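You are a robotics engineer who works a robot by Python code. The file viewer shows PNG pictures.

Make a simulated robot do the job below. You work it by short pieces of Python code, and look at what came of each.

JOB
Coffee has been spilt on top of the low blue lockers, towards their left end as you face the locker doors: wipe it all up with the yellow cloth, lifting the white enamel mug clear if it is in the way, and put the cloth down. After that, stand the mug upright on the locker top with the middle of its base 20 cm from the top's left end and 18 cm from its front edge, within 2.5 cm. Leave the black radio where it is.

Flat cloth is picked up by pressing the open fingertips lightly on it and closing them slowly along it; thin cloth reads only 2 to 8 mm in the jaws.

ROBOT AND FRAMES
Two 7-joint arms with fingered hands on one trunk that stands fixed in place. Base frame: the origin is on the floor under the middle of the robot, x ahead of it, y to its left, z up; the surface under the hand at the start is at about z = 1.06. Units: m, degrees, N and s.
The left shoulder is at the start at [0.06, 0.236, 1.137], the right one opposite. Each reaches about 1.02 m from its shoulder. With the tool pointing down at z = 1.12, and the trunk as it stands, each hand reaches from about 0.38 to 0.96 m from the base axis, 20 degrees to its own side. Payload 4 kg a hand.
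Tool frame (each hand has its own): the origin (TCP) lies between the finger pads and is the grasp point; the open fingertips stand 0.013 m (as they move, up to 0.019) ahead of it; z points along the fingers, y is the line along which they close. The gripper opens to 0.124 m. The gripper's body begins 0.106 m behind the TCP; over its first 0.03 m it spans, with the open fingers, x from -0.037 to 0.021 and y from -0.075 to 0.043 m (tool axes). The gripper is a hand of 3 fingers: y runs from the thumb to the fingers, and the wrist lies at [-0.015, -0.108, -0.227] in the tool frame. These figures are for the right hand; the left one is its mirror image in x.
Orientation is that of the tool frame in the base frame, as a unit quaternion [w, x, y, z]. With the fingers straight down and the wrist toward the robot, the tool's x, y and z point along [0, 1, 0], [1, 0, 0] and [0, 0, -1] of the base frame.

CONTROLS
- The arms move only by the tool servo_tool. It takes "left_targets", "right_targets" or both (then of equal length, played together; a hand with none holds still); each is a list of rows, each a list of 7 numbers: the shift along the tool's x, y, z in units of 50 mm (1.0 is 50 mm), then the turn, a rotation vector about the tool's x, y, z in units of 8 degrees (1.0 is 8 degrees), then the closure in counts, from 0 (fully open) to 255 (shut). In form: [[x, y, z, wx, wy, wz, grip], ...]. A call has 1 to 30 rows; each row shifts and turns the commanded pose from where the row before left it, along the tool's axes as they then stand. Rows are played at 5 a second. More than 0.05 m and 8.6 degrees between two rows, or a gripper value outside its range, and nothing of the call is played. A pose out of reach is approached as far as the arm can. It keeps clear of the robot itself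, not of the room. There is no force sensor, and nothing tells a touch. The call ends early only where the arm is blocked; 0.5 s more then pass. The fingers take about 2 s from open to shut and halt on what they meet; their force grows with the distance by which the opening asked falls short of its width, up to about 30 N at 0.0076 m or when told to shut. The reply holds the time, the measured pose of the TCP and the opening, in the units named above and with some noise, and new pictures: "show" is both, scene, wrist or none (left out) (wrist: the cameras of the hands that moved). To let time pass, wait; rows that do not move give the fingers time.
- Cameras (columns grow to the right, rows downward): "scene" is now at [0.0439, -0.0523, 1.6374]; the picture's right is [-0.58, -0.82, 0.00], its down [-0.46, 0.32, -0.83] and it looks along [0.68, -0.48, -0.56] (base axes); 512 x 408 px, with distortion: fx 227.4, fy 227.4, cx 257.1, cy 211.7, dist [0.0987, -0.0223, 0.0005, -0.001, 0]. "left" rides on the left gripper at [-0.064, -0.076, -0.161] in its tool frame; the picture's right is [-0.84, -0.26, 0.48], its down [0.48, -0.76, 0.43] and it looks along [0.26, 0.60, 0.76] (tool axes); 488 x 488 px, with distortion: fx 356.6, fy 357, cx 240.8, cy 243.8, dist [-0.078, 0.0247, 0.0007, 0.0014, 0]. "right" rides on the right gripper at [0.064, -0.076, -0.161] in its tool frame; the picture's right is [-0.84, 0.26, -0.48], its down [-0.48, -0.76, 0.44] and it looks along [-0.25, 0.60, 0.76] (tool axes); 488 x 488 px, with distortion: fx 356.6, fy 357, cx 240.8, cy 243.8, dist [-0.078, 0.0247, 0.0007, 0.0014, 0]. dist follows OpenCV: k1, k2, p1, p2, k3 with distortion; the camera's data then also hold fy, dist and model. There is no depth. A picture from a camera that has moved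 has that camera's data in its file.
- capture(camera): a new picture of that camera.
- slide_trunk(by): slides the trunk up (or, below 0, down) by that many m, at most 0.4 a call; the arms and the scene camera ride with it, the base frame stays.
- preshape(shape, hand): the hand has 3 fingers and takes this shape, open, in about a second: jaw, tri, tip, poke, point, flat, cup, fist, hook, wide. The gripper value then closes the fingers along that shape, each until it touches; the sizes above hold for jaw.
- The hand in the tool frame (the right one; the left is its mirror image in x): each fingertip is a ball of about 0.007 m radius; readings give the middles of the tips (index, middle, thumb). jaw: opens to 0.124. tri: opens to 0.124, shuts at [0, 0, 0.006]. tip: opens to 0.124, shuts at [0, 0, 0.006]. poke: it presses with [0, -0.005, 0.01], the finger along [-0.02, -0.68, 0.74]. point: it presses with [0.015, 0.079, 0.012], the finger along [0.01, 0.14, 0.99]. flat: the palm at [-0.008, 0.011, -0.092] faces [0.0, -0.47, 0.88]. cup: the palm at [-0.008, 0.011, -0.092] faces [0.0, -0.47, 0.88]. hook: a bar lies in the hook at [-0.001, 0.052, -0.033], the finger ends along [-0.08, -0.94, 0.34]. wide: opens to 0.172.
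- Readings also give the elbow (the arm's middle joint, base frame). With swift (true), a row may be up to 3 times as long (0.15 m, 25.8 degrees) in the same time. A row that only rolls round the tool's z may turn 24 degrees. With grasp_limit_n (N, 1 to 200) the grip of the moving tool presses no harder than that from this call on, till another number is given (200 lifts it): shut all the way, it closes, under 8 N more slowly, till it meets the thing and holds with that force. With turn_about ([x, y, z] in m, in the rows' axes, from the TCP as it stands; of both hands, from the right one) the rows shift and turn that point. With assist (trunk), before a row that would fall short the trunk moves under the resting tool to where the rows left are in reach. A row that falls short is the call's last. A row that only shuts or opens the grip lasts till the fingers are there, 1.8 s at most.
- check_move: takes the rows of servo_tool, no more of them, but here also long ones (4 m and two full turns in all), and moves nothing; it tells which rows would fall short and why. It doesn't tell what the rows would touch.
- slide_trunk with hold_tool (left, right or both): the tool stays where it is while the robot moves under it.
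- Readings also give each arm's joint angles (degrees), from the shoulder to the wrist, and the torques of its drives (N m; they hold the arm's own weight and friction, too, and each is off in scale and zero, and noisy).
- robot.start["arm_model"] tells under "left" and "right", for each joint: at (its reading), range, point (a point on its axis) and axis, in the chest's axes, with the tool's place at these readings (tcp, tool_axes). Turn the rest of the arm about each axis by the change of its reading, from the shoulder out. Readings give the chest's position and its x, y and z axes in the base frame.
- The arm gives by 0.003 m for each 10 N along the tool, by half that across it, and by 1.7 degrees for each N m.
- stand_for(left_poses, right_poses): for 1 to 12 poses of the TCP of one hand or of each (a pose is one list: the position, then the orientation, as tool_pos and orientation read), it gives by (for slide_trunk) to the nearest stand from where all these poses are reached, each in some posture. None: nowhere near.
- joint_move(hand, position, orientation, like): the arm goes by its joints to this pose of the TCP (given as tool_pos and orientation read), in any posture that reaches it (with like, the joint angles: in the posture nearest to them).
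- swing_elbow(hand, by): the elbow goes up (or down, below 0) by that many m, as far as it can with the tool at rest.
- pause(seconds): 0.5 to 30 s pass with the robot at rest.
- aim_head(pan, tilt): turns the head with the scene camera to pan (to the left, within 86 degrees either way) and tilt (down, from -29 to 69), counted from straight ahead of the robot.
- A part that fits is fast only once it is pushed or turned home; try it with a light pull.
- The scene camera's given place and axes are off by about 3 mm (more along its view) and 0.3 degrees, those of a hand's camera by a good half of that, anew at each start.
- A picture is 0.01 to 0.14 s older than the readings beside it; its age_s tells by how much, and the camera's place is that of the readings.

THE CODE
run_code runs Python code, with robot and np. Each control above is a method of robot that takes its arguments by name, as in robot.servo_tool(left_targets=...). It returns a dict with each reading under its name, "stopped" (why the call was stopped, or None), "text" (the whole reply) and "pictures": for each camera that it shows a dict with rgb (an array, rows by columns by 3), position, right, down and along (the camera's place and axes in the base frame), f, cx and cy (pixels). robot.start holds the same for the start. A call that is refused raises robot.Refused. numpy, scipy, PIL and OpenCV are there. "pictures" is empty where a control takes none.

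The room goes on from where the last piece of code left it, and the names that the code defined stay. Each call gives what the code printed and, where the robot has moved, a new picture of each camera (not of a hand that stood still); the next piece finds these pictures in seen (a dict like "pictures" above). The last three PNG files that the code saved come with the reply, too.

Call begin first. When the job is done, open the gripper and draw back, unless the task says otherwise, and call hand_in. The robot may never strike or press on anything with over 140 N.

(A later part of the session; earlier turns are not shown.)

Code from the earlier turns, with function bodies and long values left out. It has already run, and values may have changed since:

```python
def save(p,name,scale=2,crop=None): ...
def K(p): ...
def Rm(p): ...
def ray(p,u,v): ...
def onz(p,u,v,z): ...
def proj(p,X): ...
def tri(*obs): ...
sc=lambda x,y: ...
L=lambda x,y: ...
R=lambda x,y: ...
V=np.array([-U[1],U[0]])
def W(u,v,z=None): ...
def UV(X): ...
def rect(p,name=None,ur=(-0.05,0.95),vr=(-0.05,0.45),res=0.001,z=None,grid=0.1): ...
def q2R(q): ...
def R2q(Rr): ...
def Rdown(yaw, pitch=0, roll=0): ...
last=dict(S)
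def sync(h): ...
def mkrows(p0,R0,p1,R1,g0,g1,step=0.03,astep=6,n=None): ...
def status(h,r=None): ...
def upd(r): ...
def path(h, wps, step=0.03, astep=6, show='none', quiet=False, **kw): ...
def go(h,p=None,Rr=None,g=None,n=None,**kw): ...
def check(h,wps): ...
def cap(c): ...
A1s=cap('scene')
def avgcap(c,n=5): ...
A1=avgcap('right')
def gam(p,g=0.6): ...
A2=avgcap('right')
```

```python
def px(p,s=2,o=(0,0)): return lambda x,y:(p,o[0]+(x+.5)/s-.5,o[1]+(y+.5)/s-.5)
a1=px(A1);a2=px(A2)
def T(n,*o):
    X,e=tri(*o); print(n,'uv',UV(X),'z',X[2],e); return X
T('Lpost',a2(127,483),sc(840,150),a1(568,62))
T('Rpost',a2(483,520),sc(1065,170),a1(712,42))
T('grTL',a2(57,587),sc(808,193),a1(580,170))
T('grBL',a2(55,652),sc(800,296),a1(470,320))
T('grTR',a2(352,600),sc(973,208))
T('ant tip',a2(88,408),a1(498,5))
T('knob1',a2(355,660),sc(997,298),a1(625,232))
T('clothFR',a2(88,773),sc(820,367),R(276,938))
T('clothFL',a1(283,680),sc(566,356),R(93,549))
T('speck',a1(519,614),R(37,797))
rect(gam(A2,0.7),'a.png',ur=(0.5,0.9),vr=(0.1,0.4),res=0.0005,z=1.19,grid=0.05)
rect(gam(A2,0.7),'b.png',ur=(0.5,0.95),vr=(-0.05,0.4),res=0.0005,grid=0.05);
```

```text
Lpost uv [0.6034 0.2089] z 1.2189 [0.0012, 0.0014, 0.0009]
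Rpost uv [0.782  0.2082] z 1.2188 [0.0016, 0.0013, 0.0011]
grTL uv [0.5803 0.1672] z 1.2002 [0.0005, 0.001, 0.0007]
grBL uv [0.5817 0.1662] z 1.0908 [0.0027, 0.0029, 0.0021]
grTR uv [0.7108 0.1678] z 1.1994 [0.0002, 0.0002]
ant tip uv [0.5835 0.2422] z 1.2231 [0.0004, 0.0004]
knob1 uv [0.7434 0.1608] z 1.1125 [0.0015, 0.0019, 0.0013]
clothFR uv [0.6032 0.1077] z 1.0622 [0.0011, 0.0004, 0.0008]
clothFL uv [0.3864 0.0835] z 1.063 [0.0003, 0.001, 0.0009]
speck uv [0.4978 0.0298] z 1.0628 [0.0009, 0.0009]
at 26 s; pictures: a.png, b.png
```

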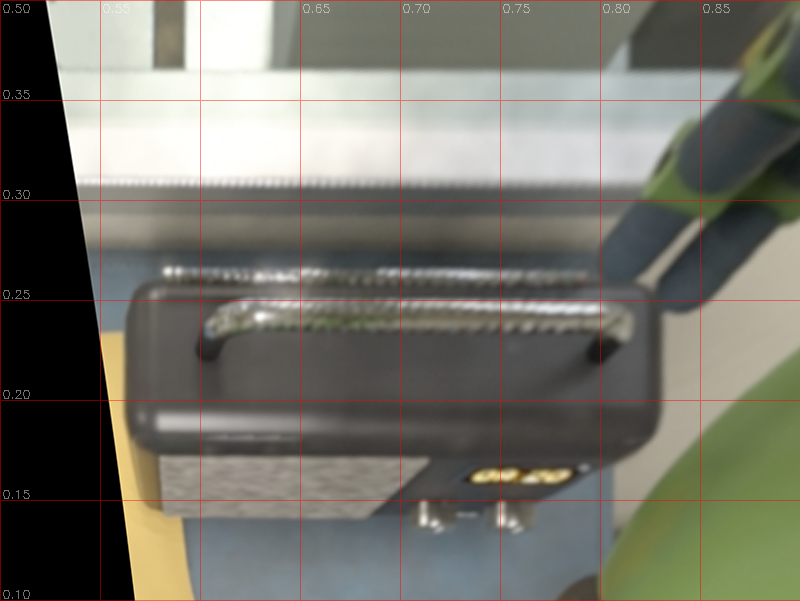

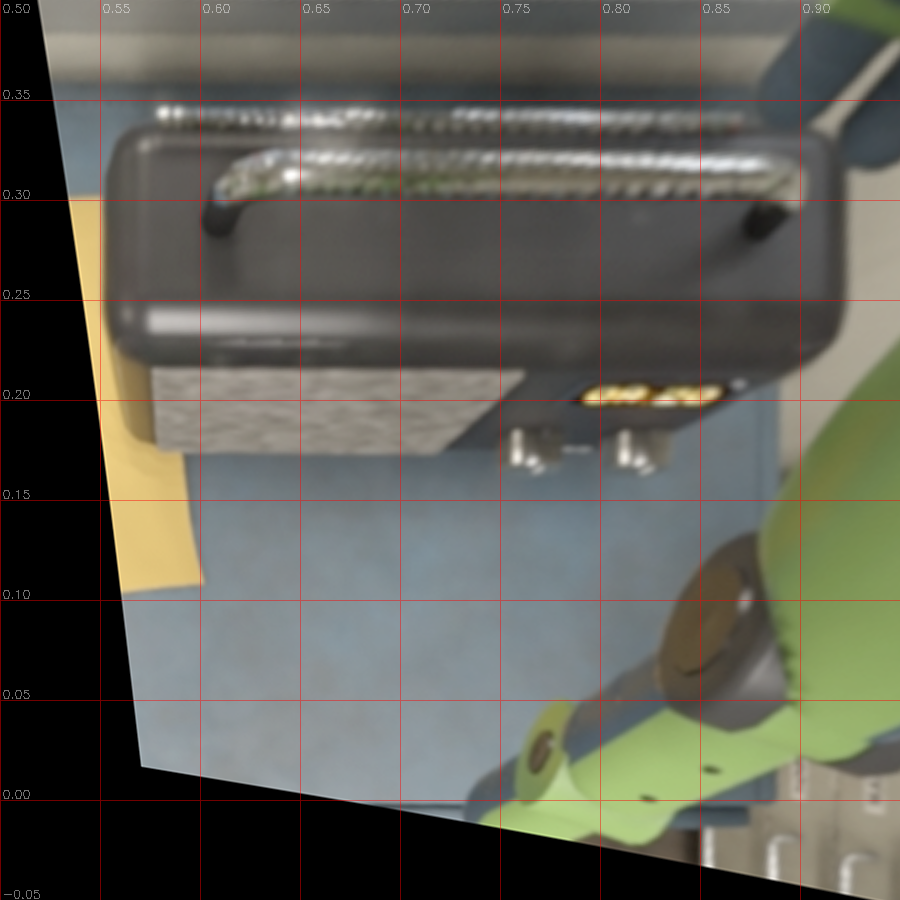

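```python
r=upd(robot.slide_trunk(by=0.07)); print(r['text'])
r=upd(robot.pause(seconds=0.5))
sync('left');sync('right')
YV=np.degrees(np.arctan2(V[1],V[0]))
check('right',[(W(0.655,0.209,1.30),Rdown(YV)),(W(0.655,0.209,1.185),Rdown(YV))])
path('right',[(W(0.655,0.209,1.36),Rdown(YV),0),(W(0.655,0.209,1.27),None,0)])
print(last['right_joint angles'],last['right_elbow'],last['chest position'])
check('left',[(W(0.44,0.185,1.2),Rdown(-45)),(W(0.44,0.185,1.075),Rdown(-45))])
```

```text
time_s: 27.2
left_tool_pos: [0.5192, 0.0348, 1.3903]
left_orientation: [-0.001, 0.707, 0.707, 0.001]
left_finger_gap: 0.1237
left_shape: jaw
left_fingertips: [[-0.0075, 0.0691, 0.005], [0.0088, 0.0694, 0.0047], [0.0005, -0.0694, 0.0024]]
left_joint angles: [-41.8, 9.4, 0.0, 96.4, -42.9, 62.8, 51.5]
left_joint torques: [-4.46, -11.93, 2.74, -6.34, -0.45, -0.37, 0.12]
left_elbow: [0.1379, 0.3052, 1.5928]
right_tool_pos: [0.3586, -0.524, 1.431]
right_orientation: [-0.001, 0.985, 0.172, 0.0]
right_finger_gap: 0.1187
right_shape: jaw
right_fingertips: [[0.007, 0.0689, 0.0048], [-0.0086, 0.0691, 0.0053], [0.0003, -0.0688, 0.0018]]
right_joint angles: [25.5, -22.4, 11.8, 101.3, -45.4, 73.7, 56.8]
right_joint torques: [-0.15, -5.82, 2.91, -7.72, -0.57, -0.39, 0.03]
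right_elbow: [-0.0405, -0.3156, 1.5876]
trunk travel left (down, up): [-0.57, 0.02]
chest position: [0.0005, -0.0008, 1.2073]
chest axes: [[1.0, 0.0, -0.0007], [0.0, 1.0, 0.0005], [0.0007, -0.0005, 1.0]]
head pan, tilt: [-35.4, 33.9]
every row is in reach
right fingertips at the last pose, as now bent (base frame): [[0.511, -0.627, 1.18], [0.5, -0.638, 1.18], [0.407, -0.536, 1.183]]
right t 29.9 pos [ 0.4557 -0.5834  1.2724] uv [0.6545 0.2089] err mm [0.3 0.5 2.4] ang 0.38 gap 0.1184 stopped None
[23.2, -9.4, -4.2, 109.6, -41.5, 38.2, 35.6] [0.0333, -0.3673, 1.5845] [0.0009, -0.0011, 1.2072]
every row is in reach
left fingertips at the last pose, as now bent (base frame): [[0.633, -0.468, 1.073], [0.645, -0.456, 1.072], [0.541, -0.365, 1.075]]
at 30 s; pictures: scene, right, left
```

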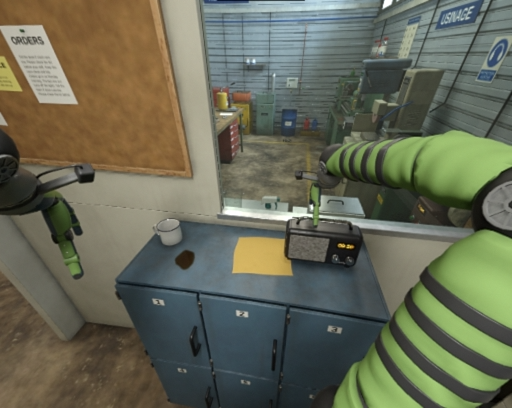

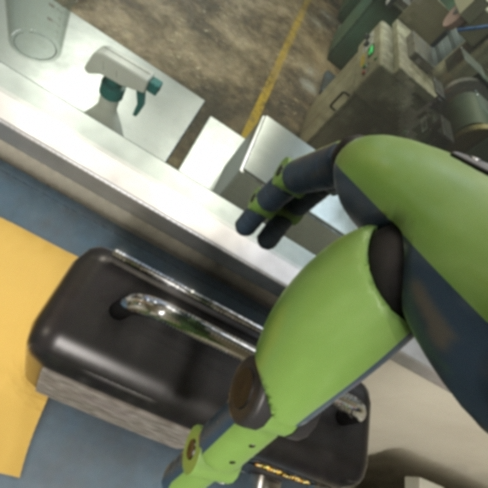

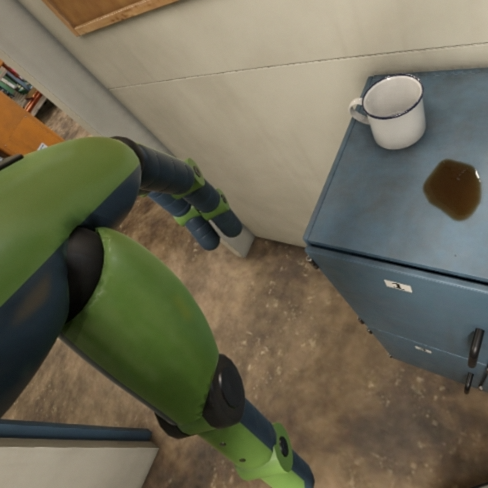

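```python
REF=avgcap('scene'); REFL=avgcap('left'); REFR=avgcap('right')
path('left',[(W(0.25,0.05,1.30),Rdown(-30),0),(W(0.42,0.16,1.19),Rdown(YV),0)])
print(last['left_joint angles'],last['left_elbow'],last['chest position'])
save(cap('left'),'a.png',2)
```

```text
left t 34.6 pos [ 0.5893 -0.3801  1.1925] uv [0.4161 0.1603] err mm [2.9 2.6 2.5] ang 0.26 gap 0.1237 stopped None
[-45.6, 64.9, 12.9, 49.8, -35.4, 47.6, 19.6] [0.3163, 0.023, 1.4299] [0.0016, -0.0015, 1.207]
at 35 s; pictures: scene, left, a.png
```

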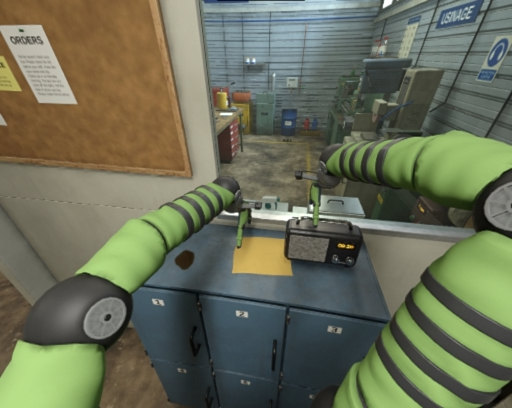

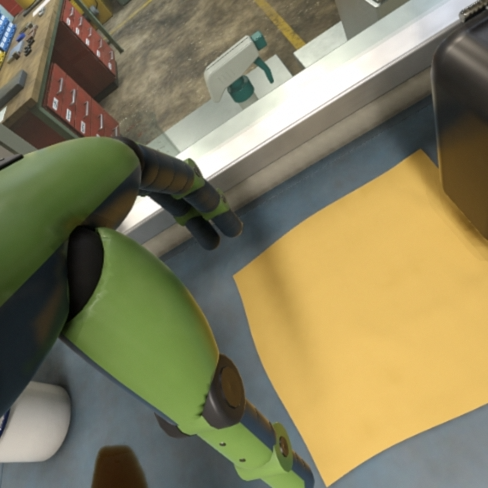

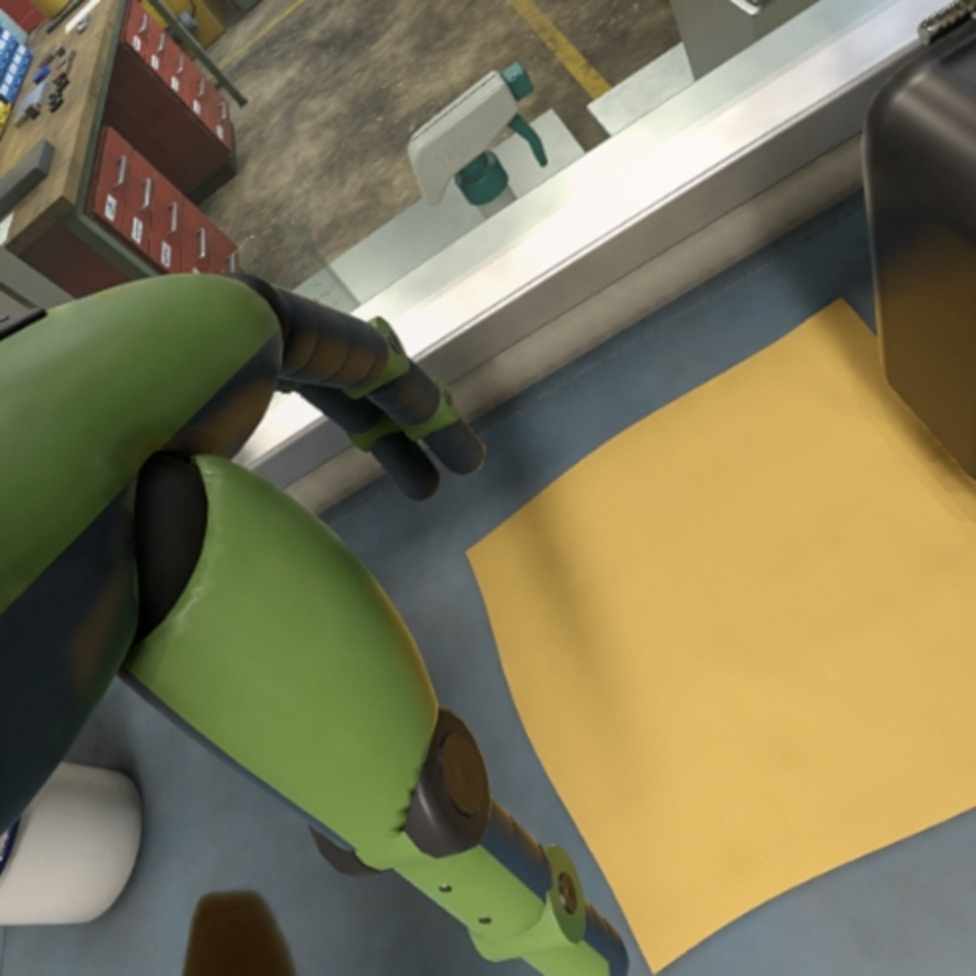

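```python
go('right',W(0.655,0.209,1.184),step=0.015)
go('right',g=55,n=4)
print(last['right_fingertips'],last['right_joint torques'])
save(cap('right'),'a.png',2)
s=cap('scene');save(s,'b.png',5,(210,160,390,290))
```

```text
right t 36.3 pos [ 0.4554 -0.5829  1.1855] uv [0.6543 0.2083] err mm [-0.   1.   1.5] ang 0.38 gap 0.1184 stopped None
right t 38.1 pos [ 0.4556 -0.5831  1.1854] uv [0.6543 0.2086] err mm [0.2 0.8 1.4] ang 0.38 gap 0.0973 stopped None
[[0.008, 0.056, 0.0053], [-0.0092, 0.0554, 0.0042], [-0.0005, -0.057, 0.0039]] [-1.86, -12.98, 3.32, -7.15, -0.17, -0.54, 0.01]
at 38 s; pictures: scene, right, a.png, b.png
```

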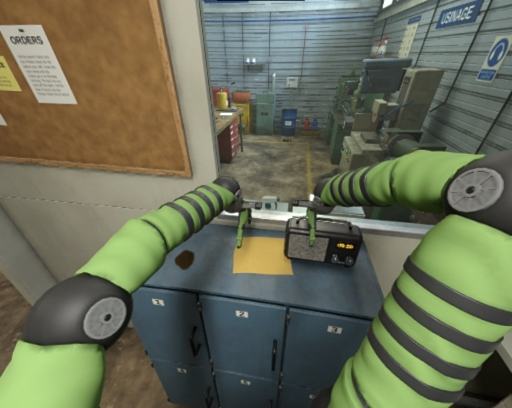

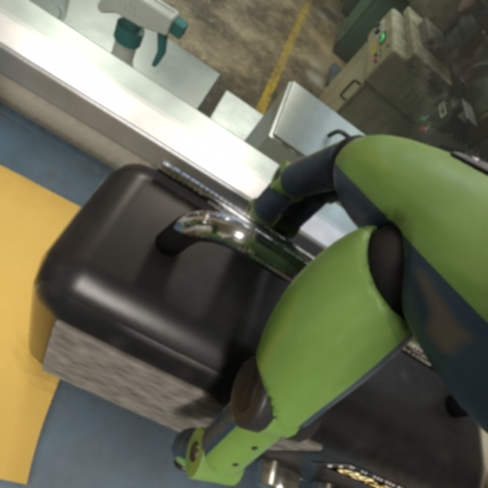

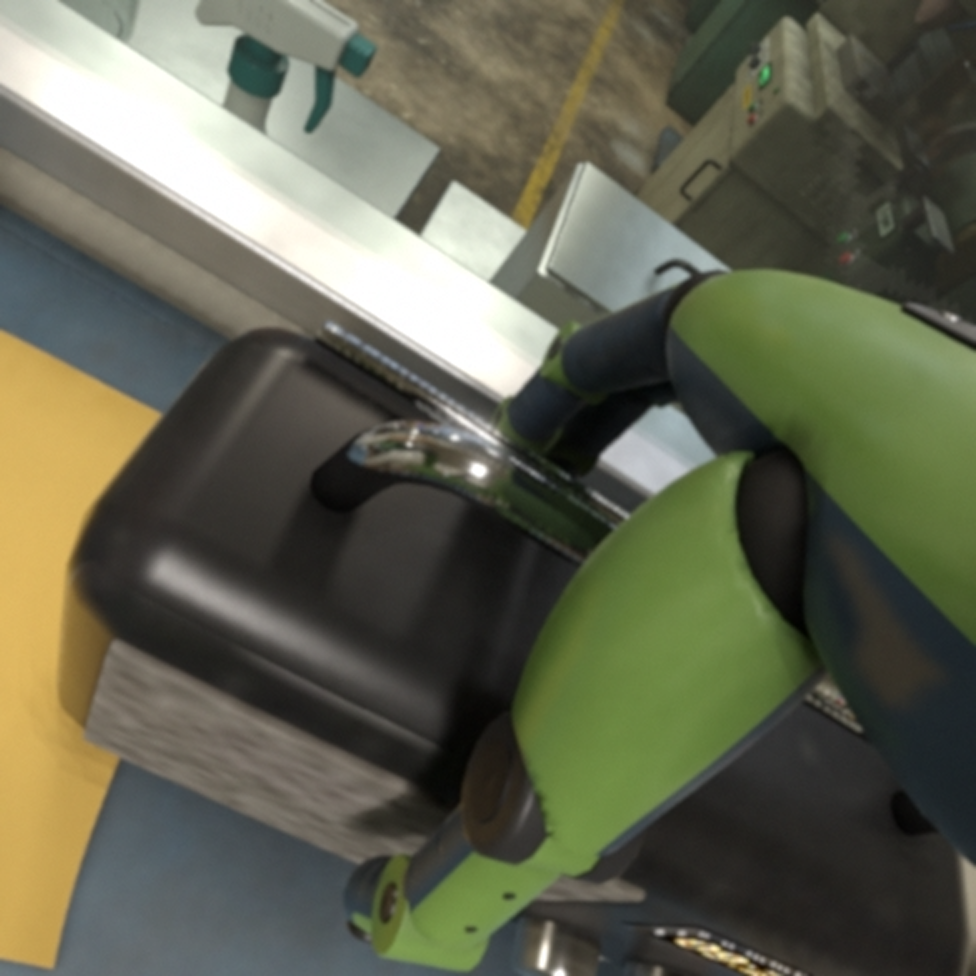

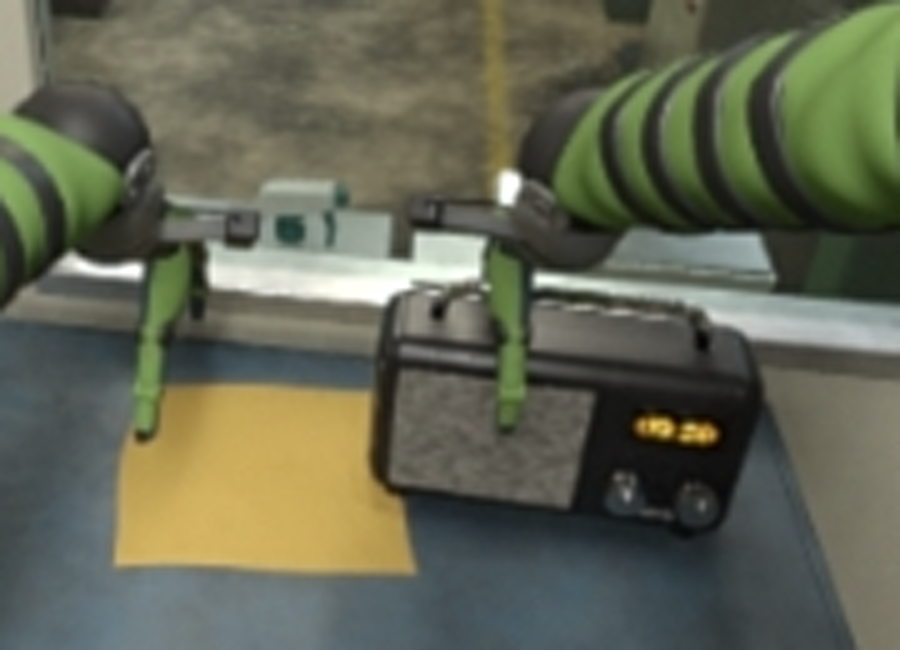

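```python
B0=avgcap('right')
go('right',g=85,n=6,grasp_limit_n=15)
print(last['right_fingertips'],last['right_joint torques'])
go('right',g=125,n=6,grasp_limit_n=15)
print(last['right_fingertips'],last['right_joint torques'])
B1=avgcap('right')
save(np.hstack([B0['rgb'],B1['rgb']]),'a.png',1.5)
```

```text
right t 41.1 pos [ 0.4571 -0.5837  1.1839] uv [0.6537 0.2101] err mm [ 1.7  0.2 -0.1] ang 0.69 gap 0.0935 stopped None
[[0.0082, 0.0522, 0.005], [-0.0089, 0.053, 0.0045], [0.0015, -0.0446, 0.0079]] [-0.84, -12.1, 2.6, -5.84, -0.12, 0.13, -0.03]
right t 44.7 pos [ 0.4569 -0.5838  1.1839] uv [0.6539 0.21  ] err mm [ 1.5  0.1 -0.1] ang 0.71 gap 0.0934 stopped None
[[0.0082, 0.0522, 0.005], [-0.0089, 0.053, 0.0045], [0.0, -0.0439, 0.0079]] [-1.07, -11.49, 3.09, -5.72, -0.03, -0.05, -0.02]
at 45 s; pictures: scene, right, a.png
```

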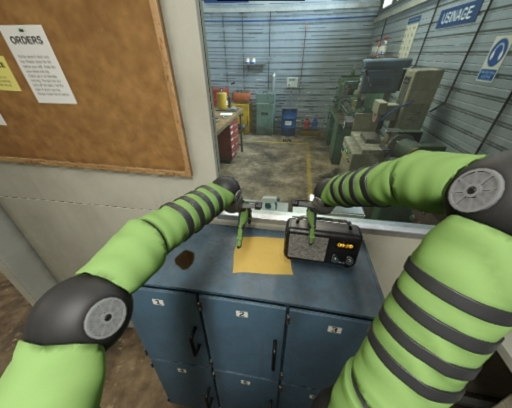

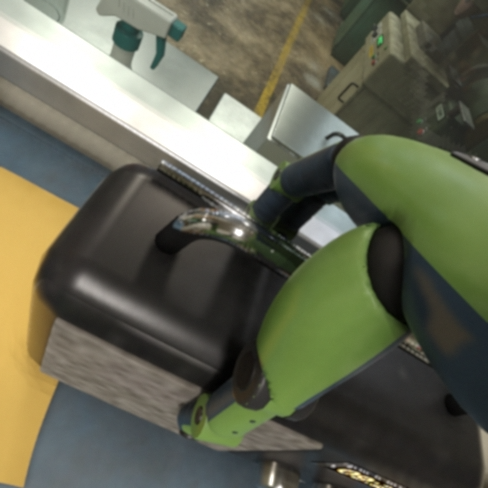

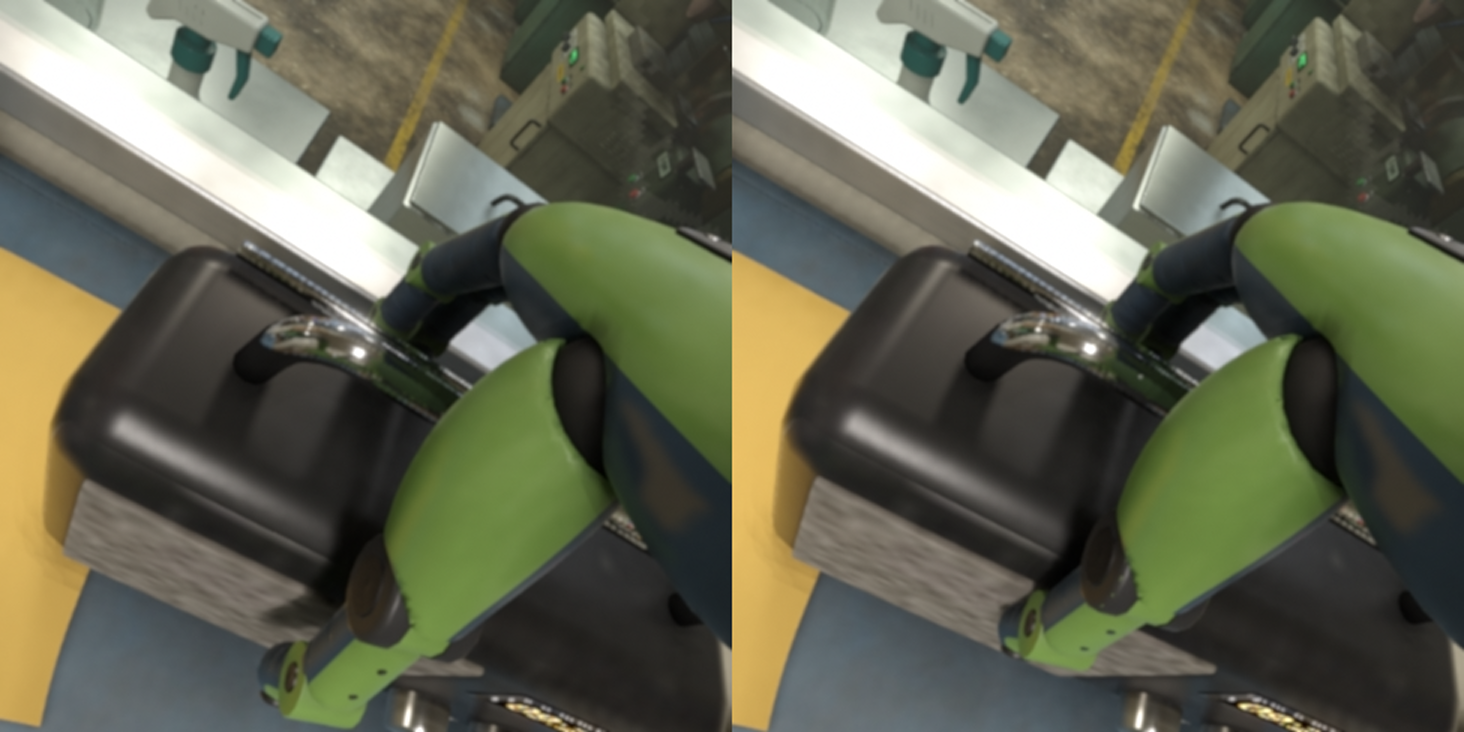

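```python
PU,PV=0.445,0.19
go('left',W(PU,PV,1.13),g=30)
go('left',W(PU,PV,1.092),step=0.012)
for z in (1.086,1.082,1.079,1.077,1.075):
    r=go('left',W(PU,PV,z),quiet=True)
    print(z,r['left_tool_pos'],r['left_joint torques'],[t[2] for t in r['left_fingertips']],r['left_finger_gap'])
status('left')
```

```text
left t 45.9 pos [ 0.5924 -0.4217  1.1324] uv [0.4434 0.1918] err mm [ 2.4 -0.2  2.4] ang 0.26 gap 0.1095 stopped None
left t 47.5 pos [ 0.59   -0.4209  1.0938] uv [0.4446 0.1895] err mm [-0.   0.6  1.8] ang 0.26 gap 0.1092 stopped None
1.086 [0.5894, -0.4213, 1.0888] [-7.49, -37.45, 2.75, -5.97, -0.19, -0.6, 0.15] [0.0054, 0.0045, 0.0039] 0.1092
1.082 [0.5887, -0.42, 1.085] [-7.42, -36.3, 2.79, -6.33, -0.13, -0.53, 0.1] [0.0054, 0.0045, 0.0039] 0.1092
1.079 [0.5894, -0.4236, 1.0805] [-7.55, -37.64, 2.78, -6.06, -0.16, -0.59, 0.15] [0.0054, 0.0045, 0.0039] 0.1092
1.077 [0.5898, -0.421, 1.0794] [-7.36, -36.44, 3.19, -6.25, -0.06, -0.47, 0.05] [0.0054, 0.0045, 0.0039] 0.1092
1.075 [0.5897, -0.4214, 1.0784] [-7.6, -37.4, 2.66, -5.98, -0.19, -0.59, 0.16] [0.0054, 0.0045, 0.0039] 0.1092
left t 51.9 pos [ 0.5897 -0.4214  1.0784] uv [0.4451 0.1897] err mm [-0.3  0.1  3.4] ang 0.38 gap 0.1092 stopped None
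at 52 s; pictures: scene, left
```

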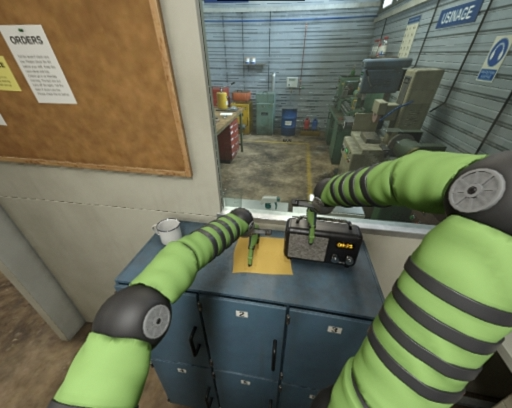

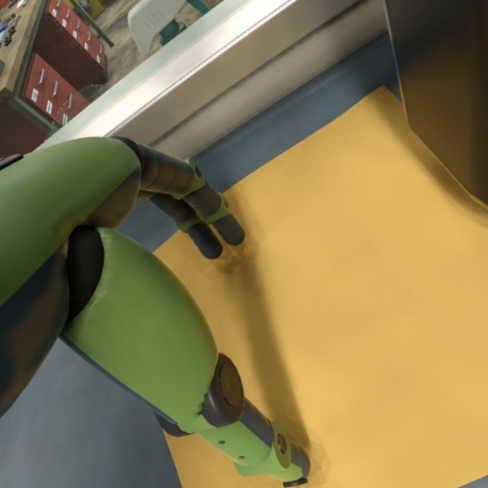

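```python
for z in (1.0735,1.072,1.0705,1.069,1.0675):
    r=go('left',W(PU,PV,z),quiet=True)
    tq=r['left_joint torques']
    print(z,r['left_tool_pos'],tq,[t[2] for t in r['left_fingertips']],r['left_finger_gap'])
    if tq[1]>-33.5: break
status('left')
```

```text
1.0735 [0.5886, -0.4216, 1.0765] [-7.15, -36.3, 3.12, -6.23, -0.04, -0.47, 0.03] [0.0054, 0.0045, 0.0039] 0.1092
1.072 [0.5903, -0.4217, 1.0741] [-7.93, -36.74, 3.24, -6.22, -0.03, -0.47, 0.02] [0.0054, 0.0045, 0.0039] 0.1092
1.0705 [0.5899, -0.4204, 1.0732] [-7.22, -36.27, 3.04, -6.21, -0.06, -0.46, 0.04] [0.0054, 0.0045, 0.0039] 0.1092
1.069 [0.5913, -0.4214, 1.0728] [-7.44, -34.04, 2.41, -5.58, -0.1, -0.33, 0.14] [0.0054, 0.0042, 0.0039] 0.1089
1.0675 [0.5912, -0.4214, 1.0729] [-5.77, -32.84, 2.1, -4.62, -0.12, -0.13, 0.11] [0.0054, 0.005, 0.0039] 0.1088
left t 56.2 pos [ 0.5912 -0.4214  1.0729] uv [0.4441 0.1907] err mm [1.2 0.1 5.4] ang 0.58 gap 0.1088 stopped None
at 56 s; pictures: scene, left
```

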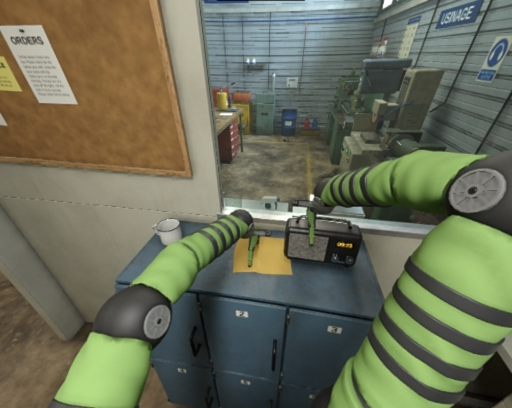

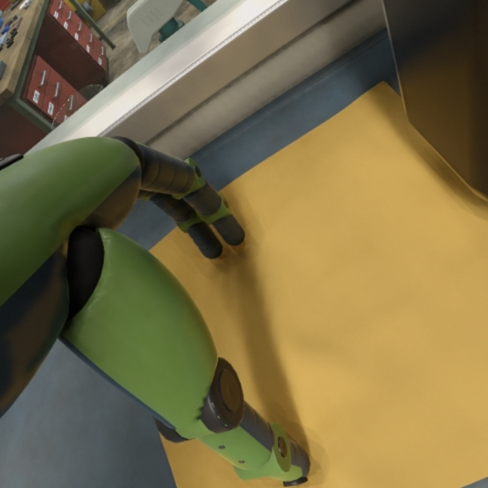

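```python
r=go('left',W(PU,PV,1.067),g=130,n=16)
print(r['left_joint torques'],r['left_fingertips'])
save(cap('left'),'a.png',2)
```

```text
left t 63.0 pos [ 0.591  -0.421   1.0745] uv [0.4439 0.1903] err mm [1.  0.5 7.5] ang 0.28 gap 0.0616 stopped None
[-6.23, -29.65, 2.24, -4.29, 0.0, -0.02, -0.05] [[-0.0084, 0.0365, 0.0046], [0.0094, 0.0382, 0.0054], [0.0012, -0.0394, 0.0069]]
at 63 s; pictures: scene, left, a.png
```

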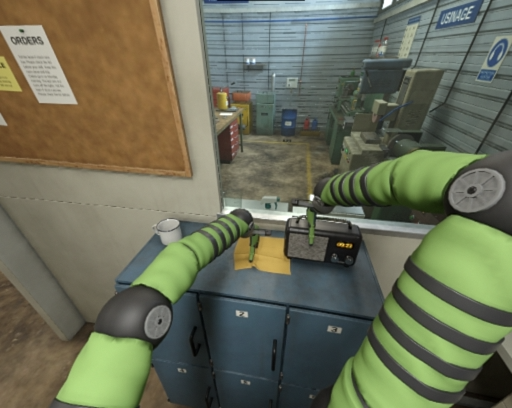

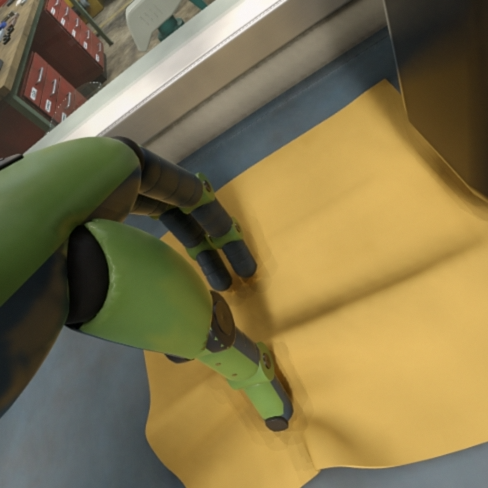

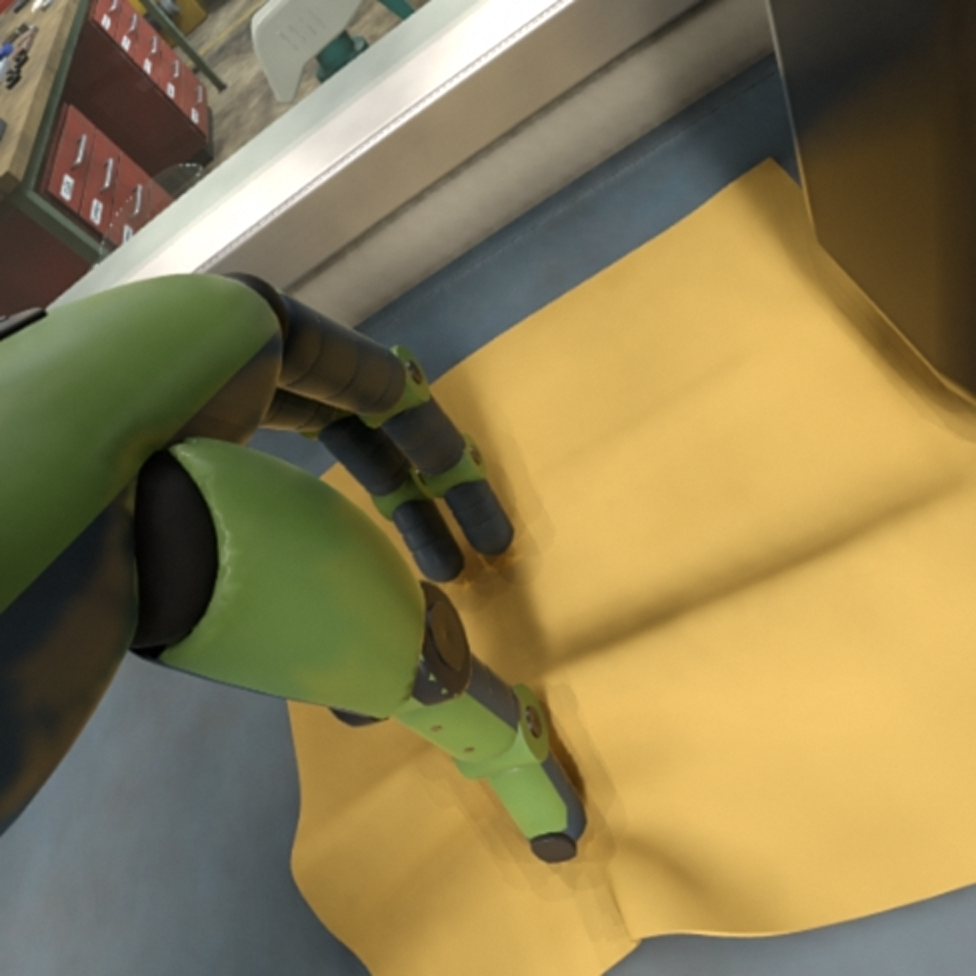

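```python
r=go('left',W(PU,PV,1.067),Rdown(YV,-2.5),g=135,n=3)
r=go('left',g=200,n=12)
print(r['left_joint torques'],r['left_fingertips'])
save(cap('left'),'a.png',2)
r=go('left',g=255,n=12)
r=go('left',n=4)
print(r['left_joint torques'],r['left_fingertips'])
save(cap('left'),'b.png',2)
```

```text
left t 64.3 pos [ 0.5904 -0.4221  1.074 ] uv [0.4451 0.1907] err mm [ 0.4 -0.6  7. ] ang 0.42 gap 0.0604 stopped None
left t 72.4 pos [ 0.5906 -0.4224  1.0742] uv [0.4452 0.191 ] err mm [ 0.6 -0.9  7.2] ang 0.35 gap 0.028 stopped None
[-5.84, -29.95, 1.72, -3.56, -0.04, 0.06, 0.02] [[-0.0084, 0.021, 0.0047], [0.0088, 0.0206, 0.0046], [0.0004, -0.0224, 0.0086]]
left t 78.1 pos [ 0.5902 -0.4228  1.0741] uv [0.4458 0.191 ] err mm [ 0.2 -1.3  7.1] ang 0.33 gap 0.0001 stopped None
left t 79.6 pos [ 0.589  -0.4218  1.0746] uv [0.4459 0.1895] err mm [-1.  -0.3  7.6] ang 0.37 gap 0.0001 stopped None
[-4.47, -30.36, 0.82, -4.23, -0.48, 0.06, -0.08] [[-0.0077, 0.0034, 0.0036], [0.0086, 0.0101, 0.0058], [0.0043, -0.0025, 0.0066]]
at 80 s; pictures: scene, left, a.png, b.png
```

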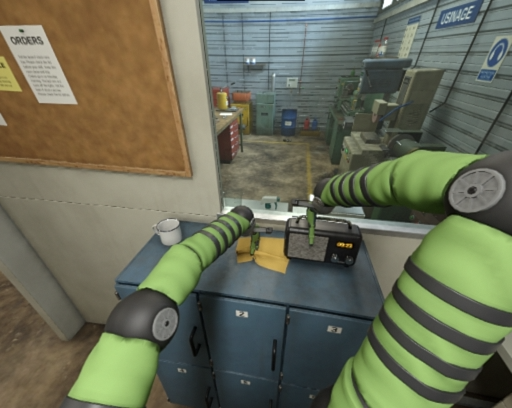

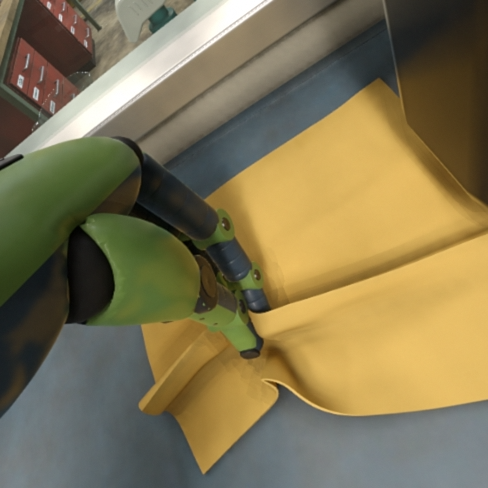

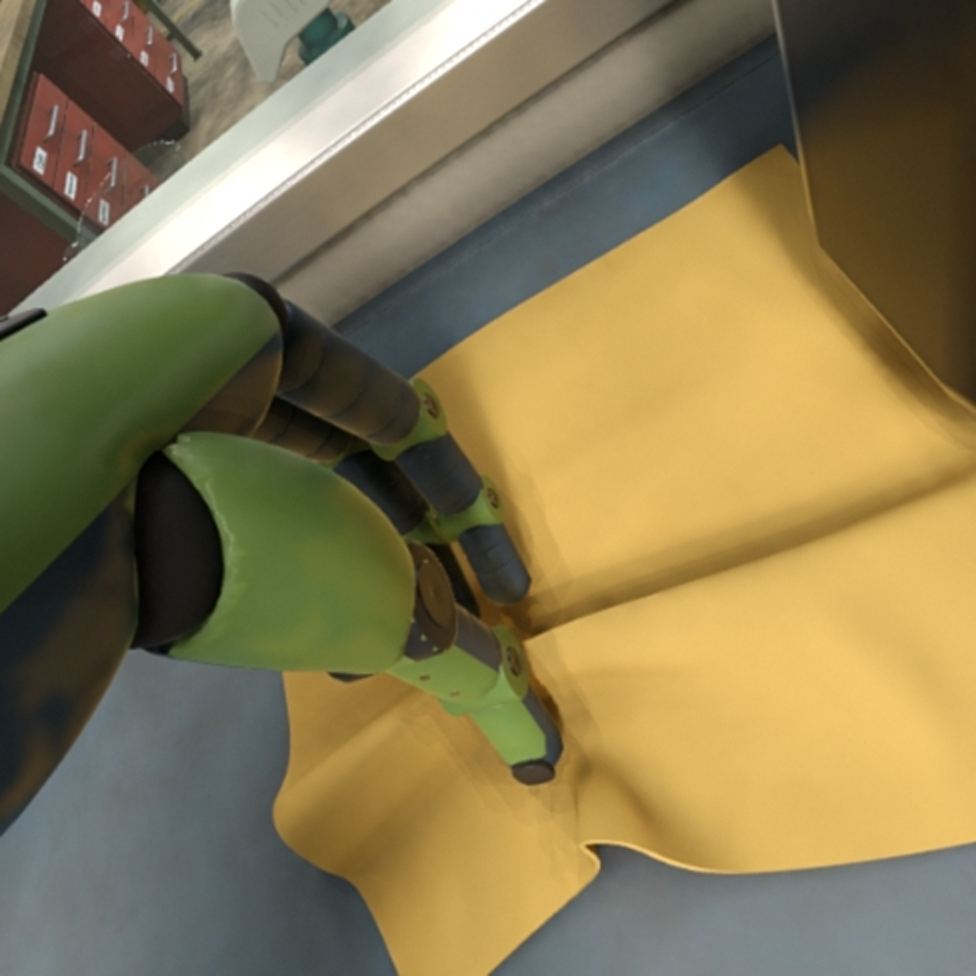

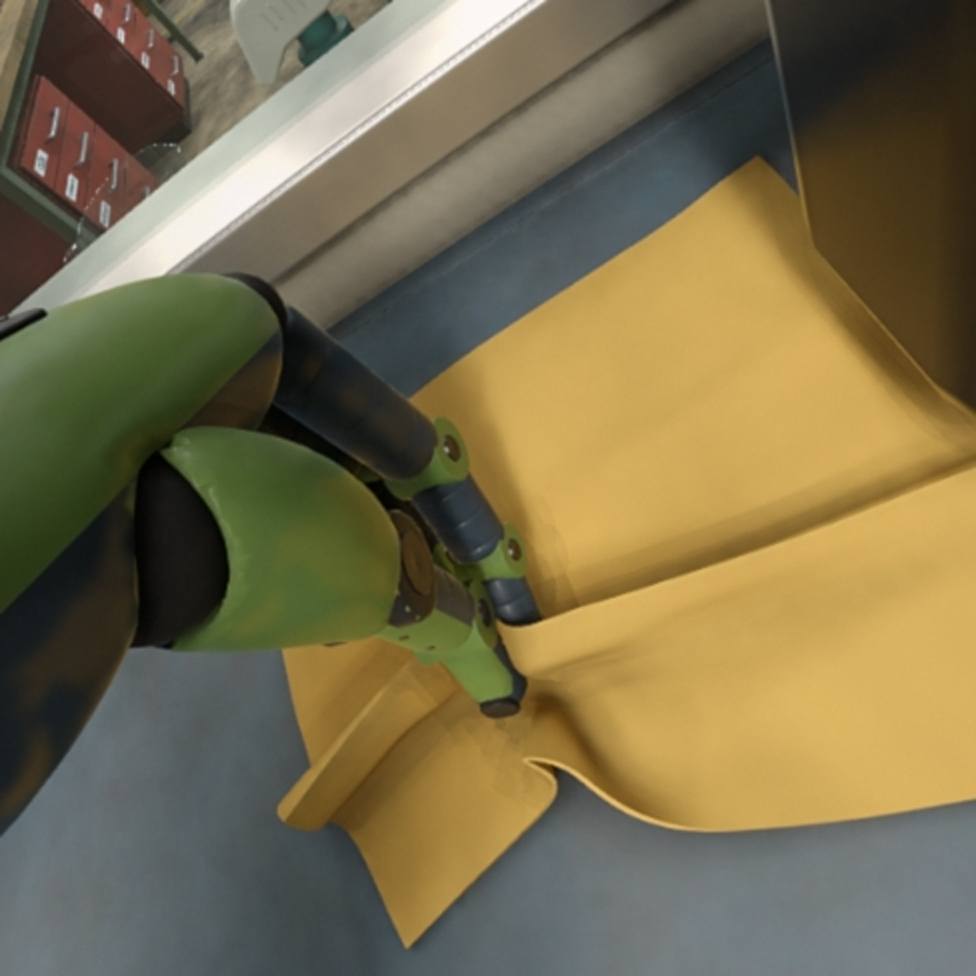

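```python
C0=avgcap('right',3)
r=go('left',W(PU,PV,1.079),n=5)
print(r['left_joint torques'],r['left_fingertips'])
r=go('left',W(PU-0.015,PV,1.079),n=10)
print(r['left_joint torques'],r['left_fingertips'],r['right_joint torques']); status('right')
save(cap('left'),'a.png',2)
C1=avgcap('right',3)
save(np.hstack([C0['rgb'],C1['rgb']]),'b.png',1.5)
```

```text
left t 81.6 pos [ 0.5886 -0.4212  1.0818] uv [0.4458 0.1888] err mm [-1.4  0.3  2.8] ang 0.25 gap 0.0001 stopped None
[-6.93, -37.19, 2.85, -6.22, -0.14, -0.41, 0.0] [[-0.0077, 0.0034, 0.0036], [0.0086, 0.0101, 0.0058], [0.0043, -0.0025, 0.0066]]
left t 84.2 pos [ 0.5996 -0.4133  1.0812] uv [0.4324 0.191 ] err mm [-1.  -2.4  2.2] ang 0.42 gap 0.0001 stopped None
[-4.35, -39.16, 0.86, -6.23, -0.88, -0.2, -0.17] [[-0.0077, 0.0034, 0.0036], [0.0086, 0.0101, 0.0058], [0.0043, -0.0025, 0.0066]] [-0.82, -10.53, 2.89, -5.03, 0.18, 0.18, -0.04]
right t 84.2 pos [ 0.4564 -0.5847  1.186 ] uv [0.6549 0.2103] err mm [ 1.  -0.8  2. ] ang 0.85 gap 0.0935 stopped None
at 85 s; pictures: scene, left, a.png, b.png
```

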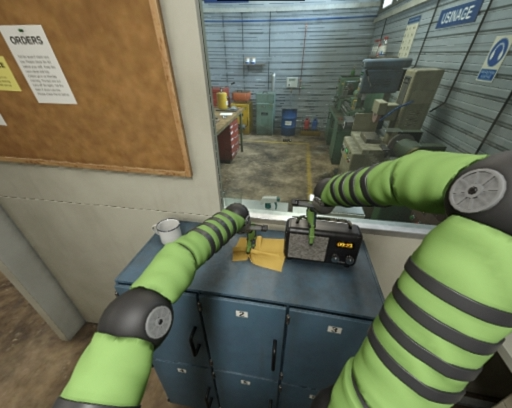

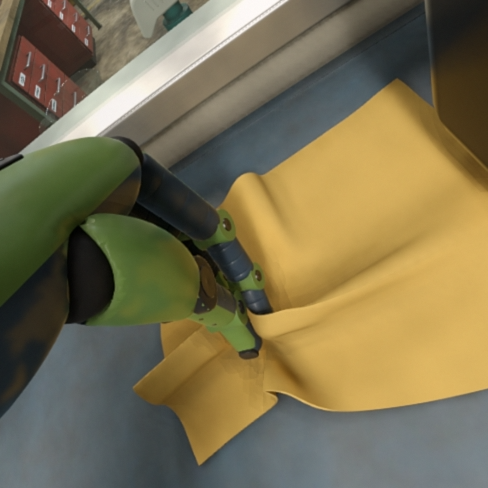

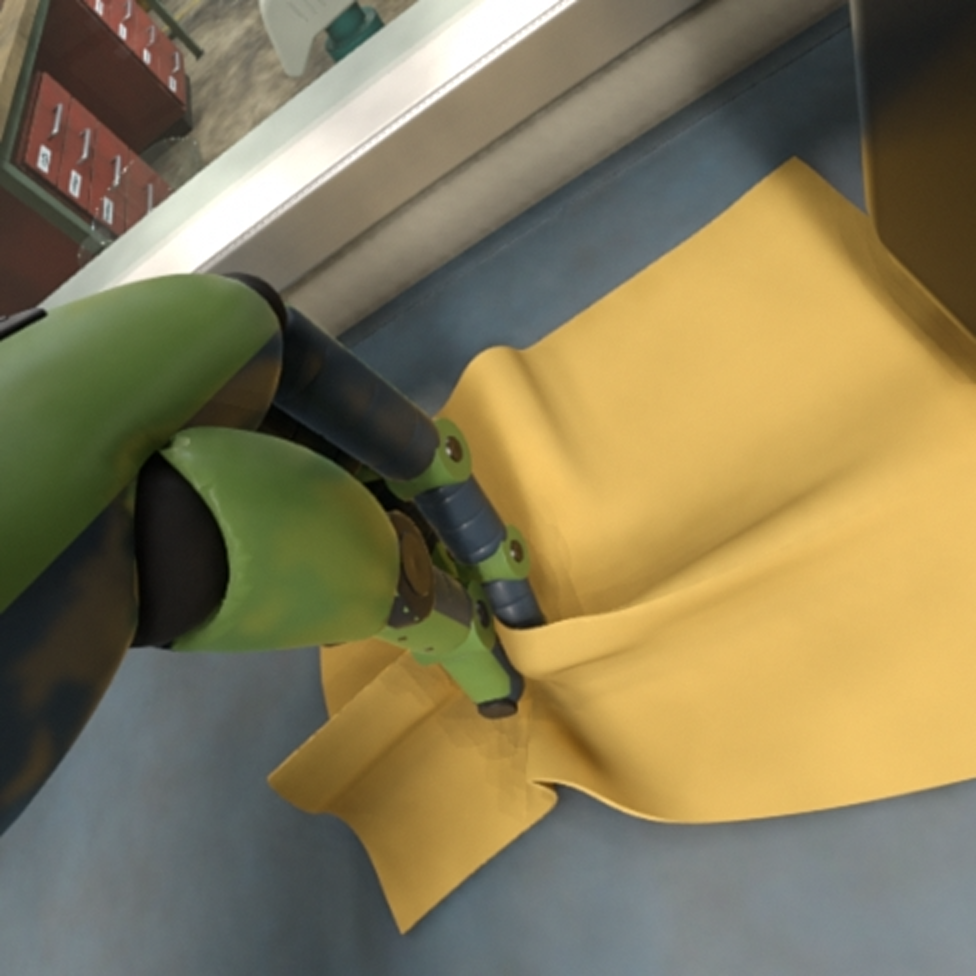

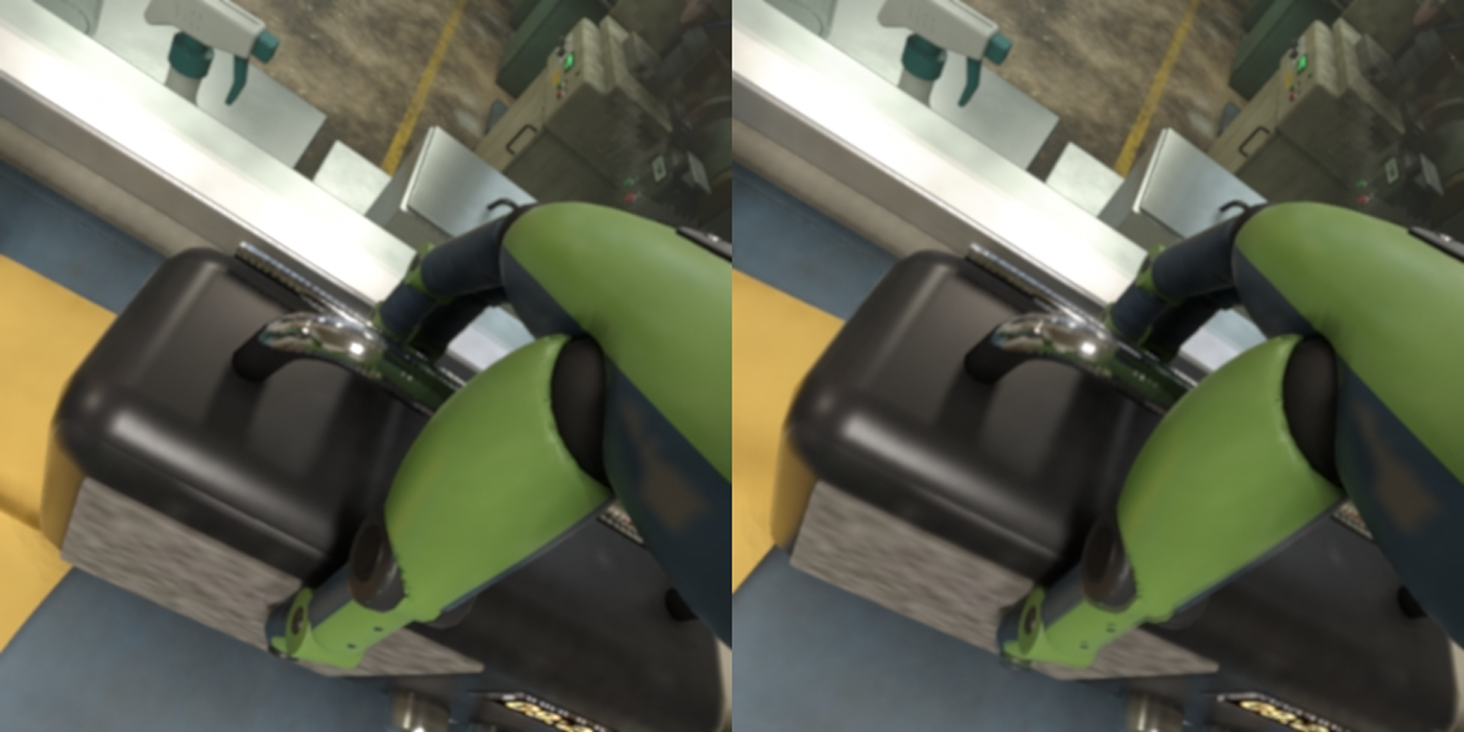

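```python
r=go('left',W(PU-0.028,PV,1.079),n=10)
print(r['left_joint torques'],r['left_fingertips'],r['right_joint torques']); status('right')
r=go('left',W(PU-0.045,PV,1.079),n=10)
print(r['left_joint torques'],r['left_fingertips'],r['right_joint torques']); status('right')
save(cap('left'),'a.png',2)
C2=avgcap('right',3)
save(np.hstack([C0['rgb'],C2['rgb']]),'b.png',1.5)
save(cap('scene'),'c.png',5,(150,190,390,310))
```

```text
left t 91.1 pos [ 0.6079 -0.399   1.0839] uv [0.4164 0.1868] err mm [-1.9  2.7  4.9] ang 0.19 gap 0.0001 stopped None
[-7.92, -36.34, 3.06, -6.22, -0.08, -0.46, 0.07] [[-0.0077, 0.0034, 0.0036], [0.009, 0.0114, 0.0069], [0.0043, -0.0035, 0.0063]] [-0.4, -8.83, 1.38, -6.42, -0.49, -0.09, 0.19]
right t 91.1 pos [ 0.4551 -0.5806  1.1857] uv [0.6529 0.2065] err mm [-0.3  3.3  1.7] ang 0.89 gap 0.0966 stopped None
left t 93.8 pos [ 0.6218 -0.3874  1.0812] uv [0.3984 0.1885] err mm [0.1 2.2 2.2] ang 0.21 gap 0.0001 stopped None
[-7.31, -36.56, 3.39, -6.19, 0.01, -0.45, 0.03] [[-0.0077, 0.0034, 0.0036], [0.009, 0.0114, 0.0069], [0.0043, -0.0035, 0.0063]] [0.12, -10.67, 1.81, -5.74, -0.09, 0.4, -0.18]
right t 93.8 pos [ 0.4557 -0.5823  1.186 ] uv [0.6537 0.2081] err mm [0.3 1.6 2. ] ang 0.78 gap 0.095 stopped None
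at 95 s; pictures: scene, left, a.png, b.png, c.png
```

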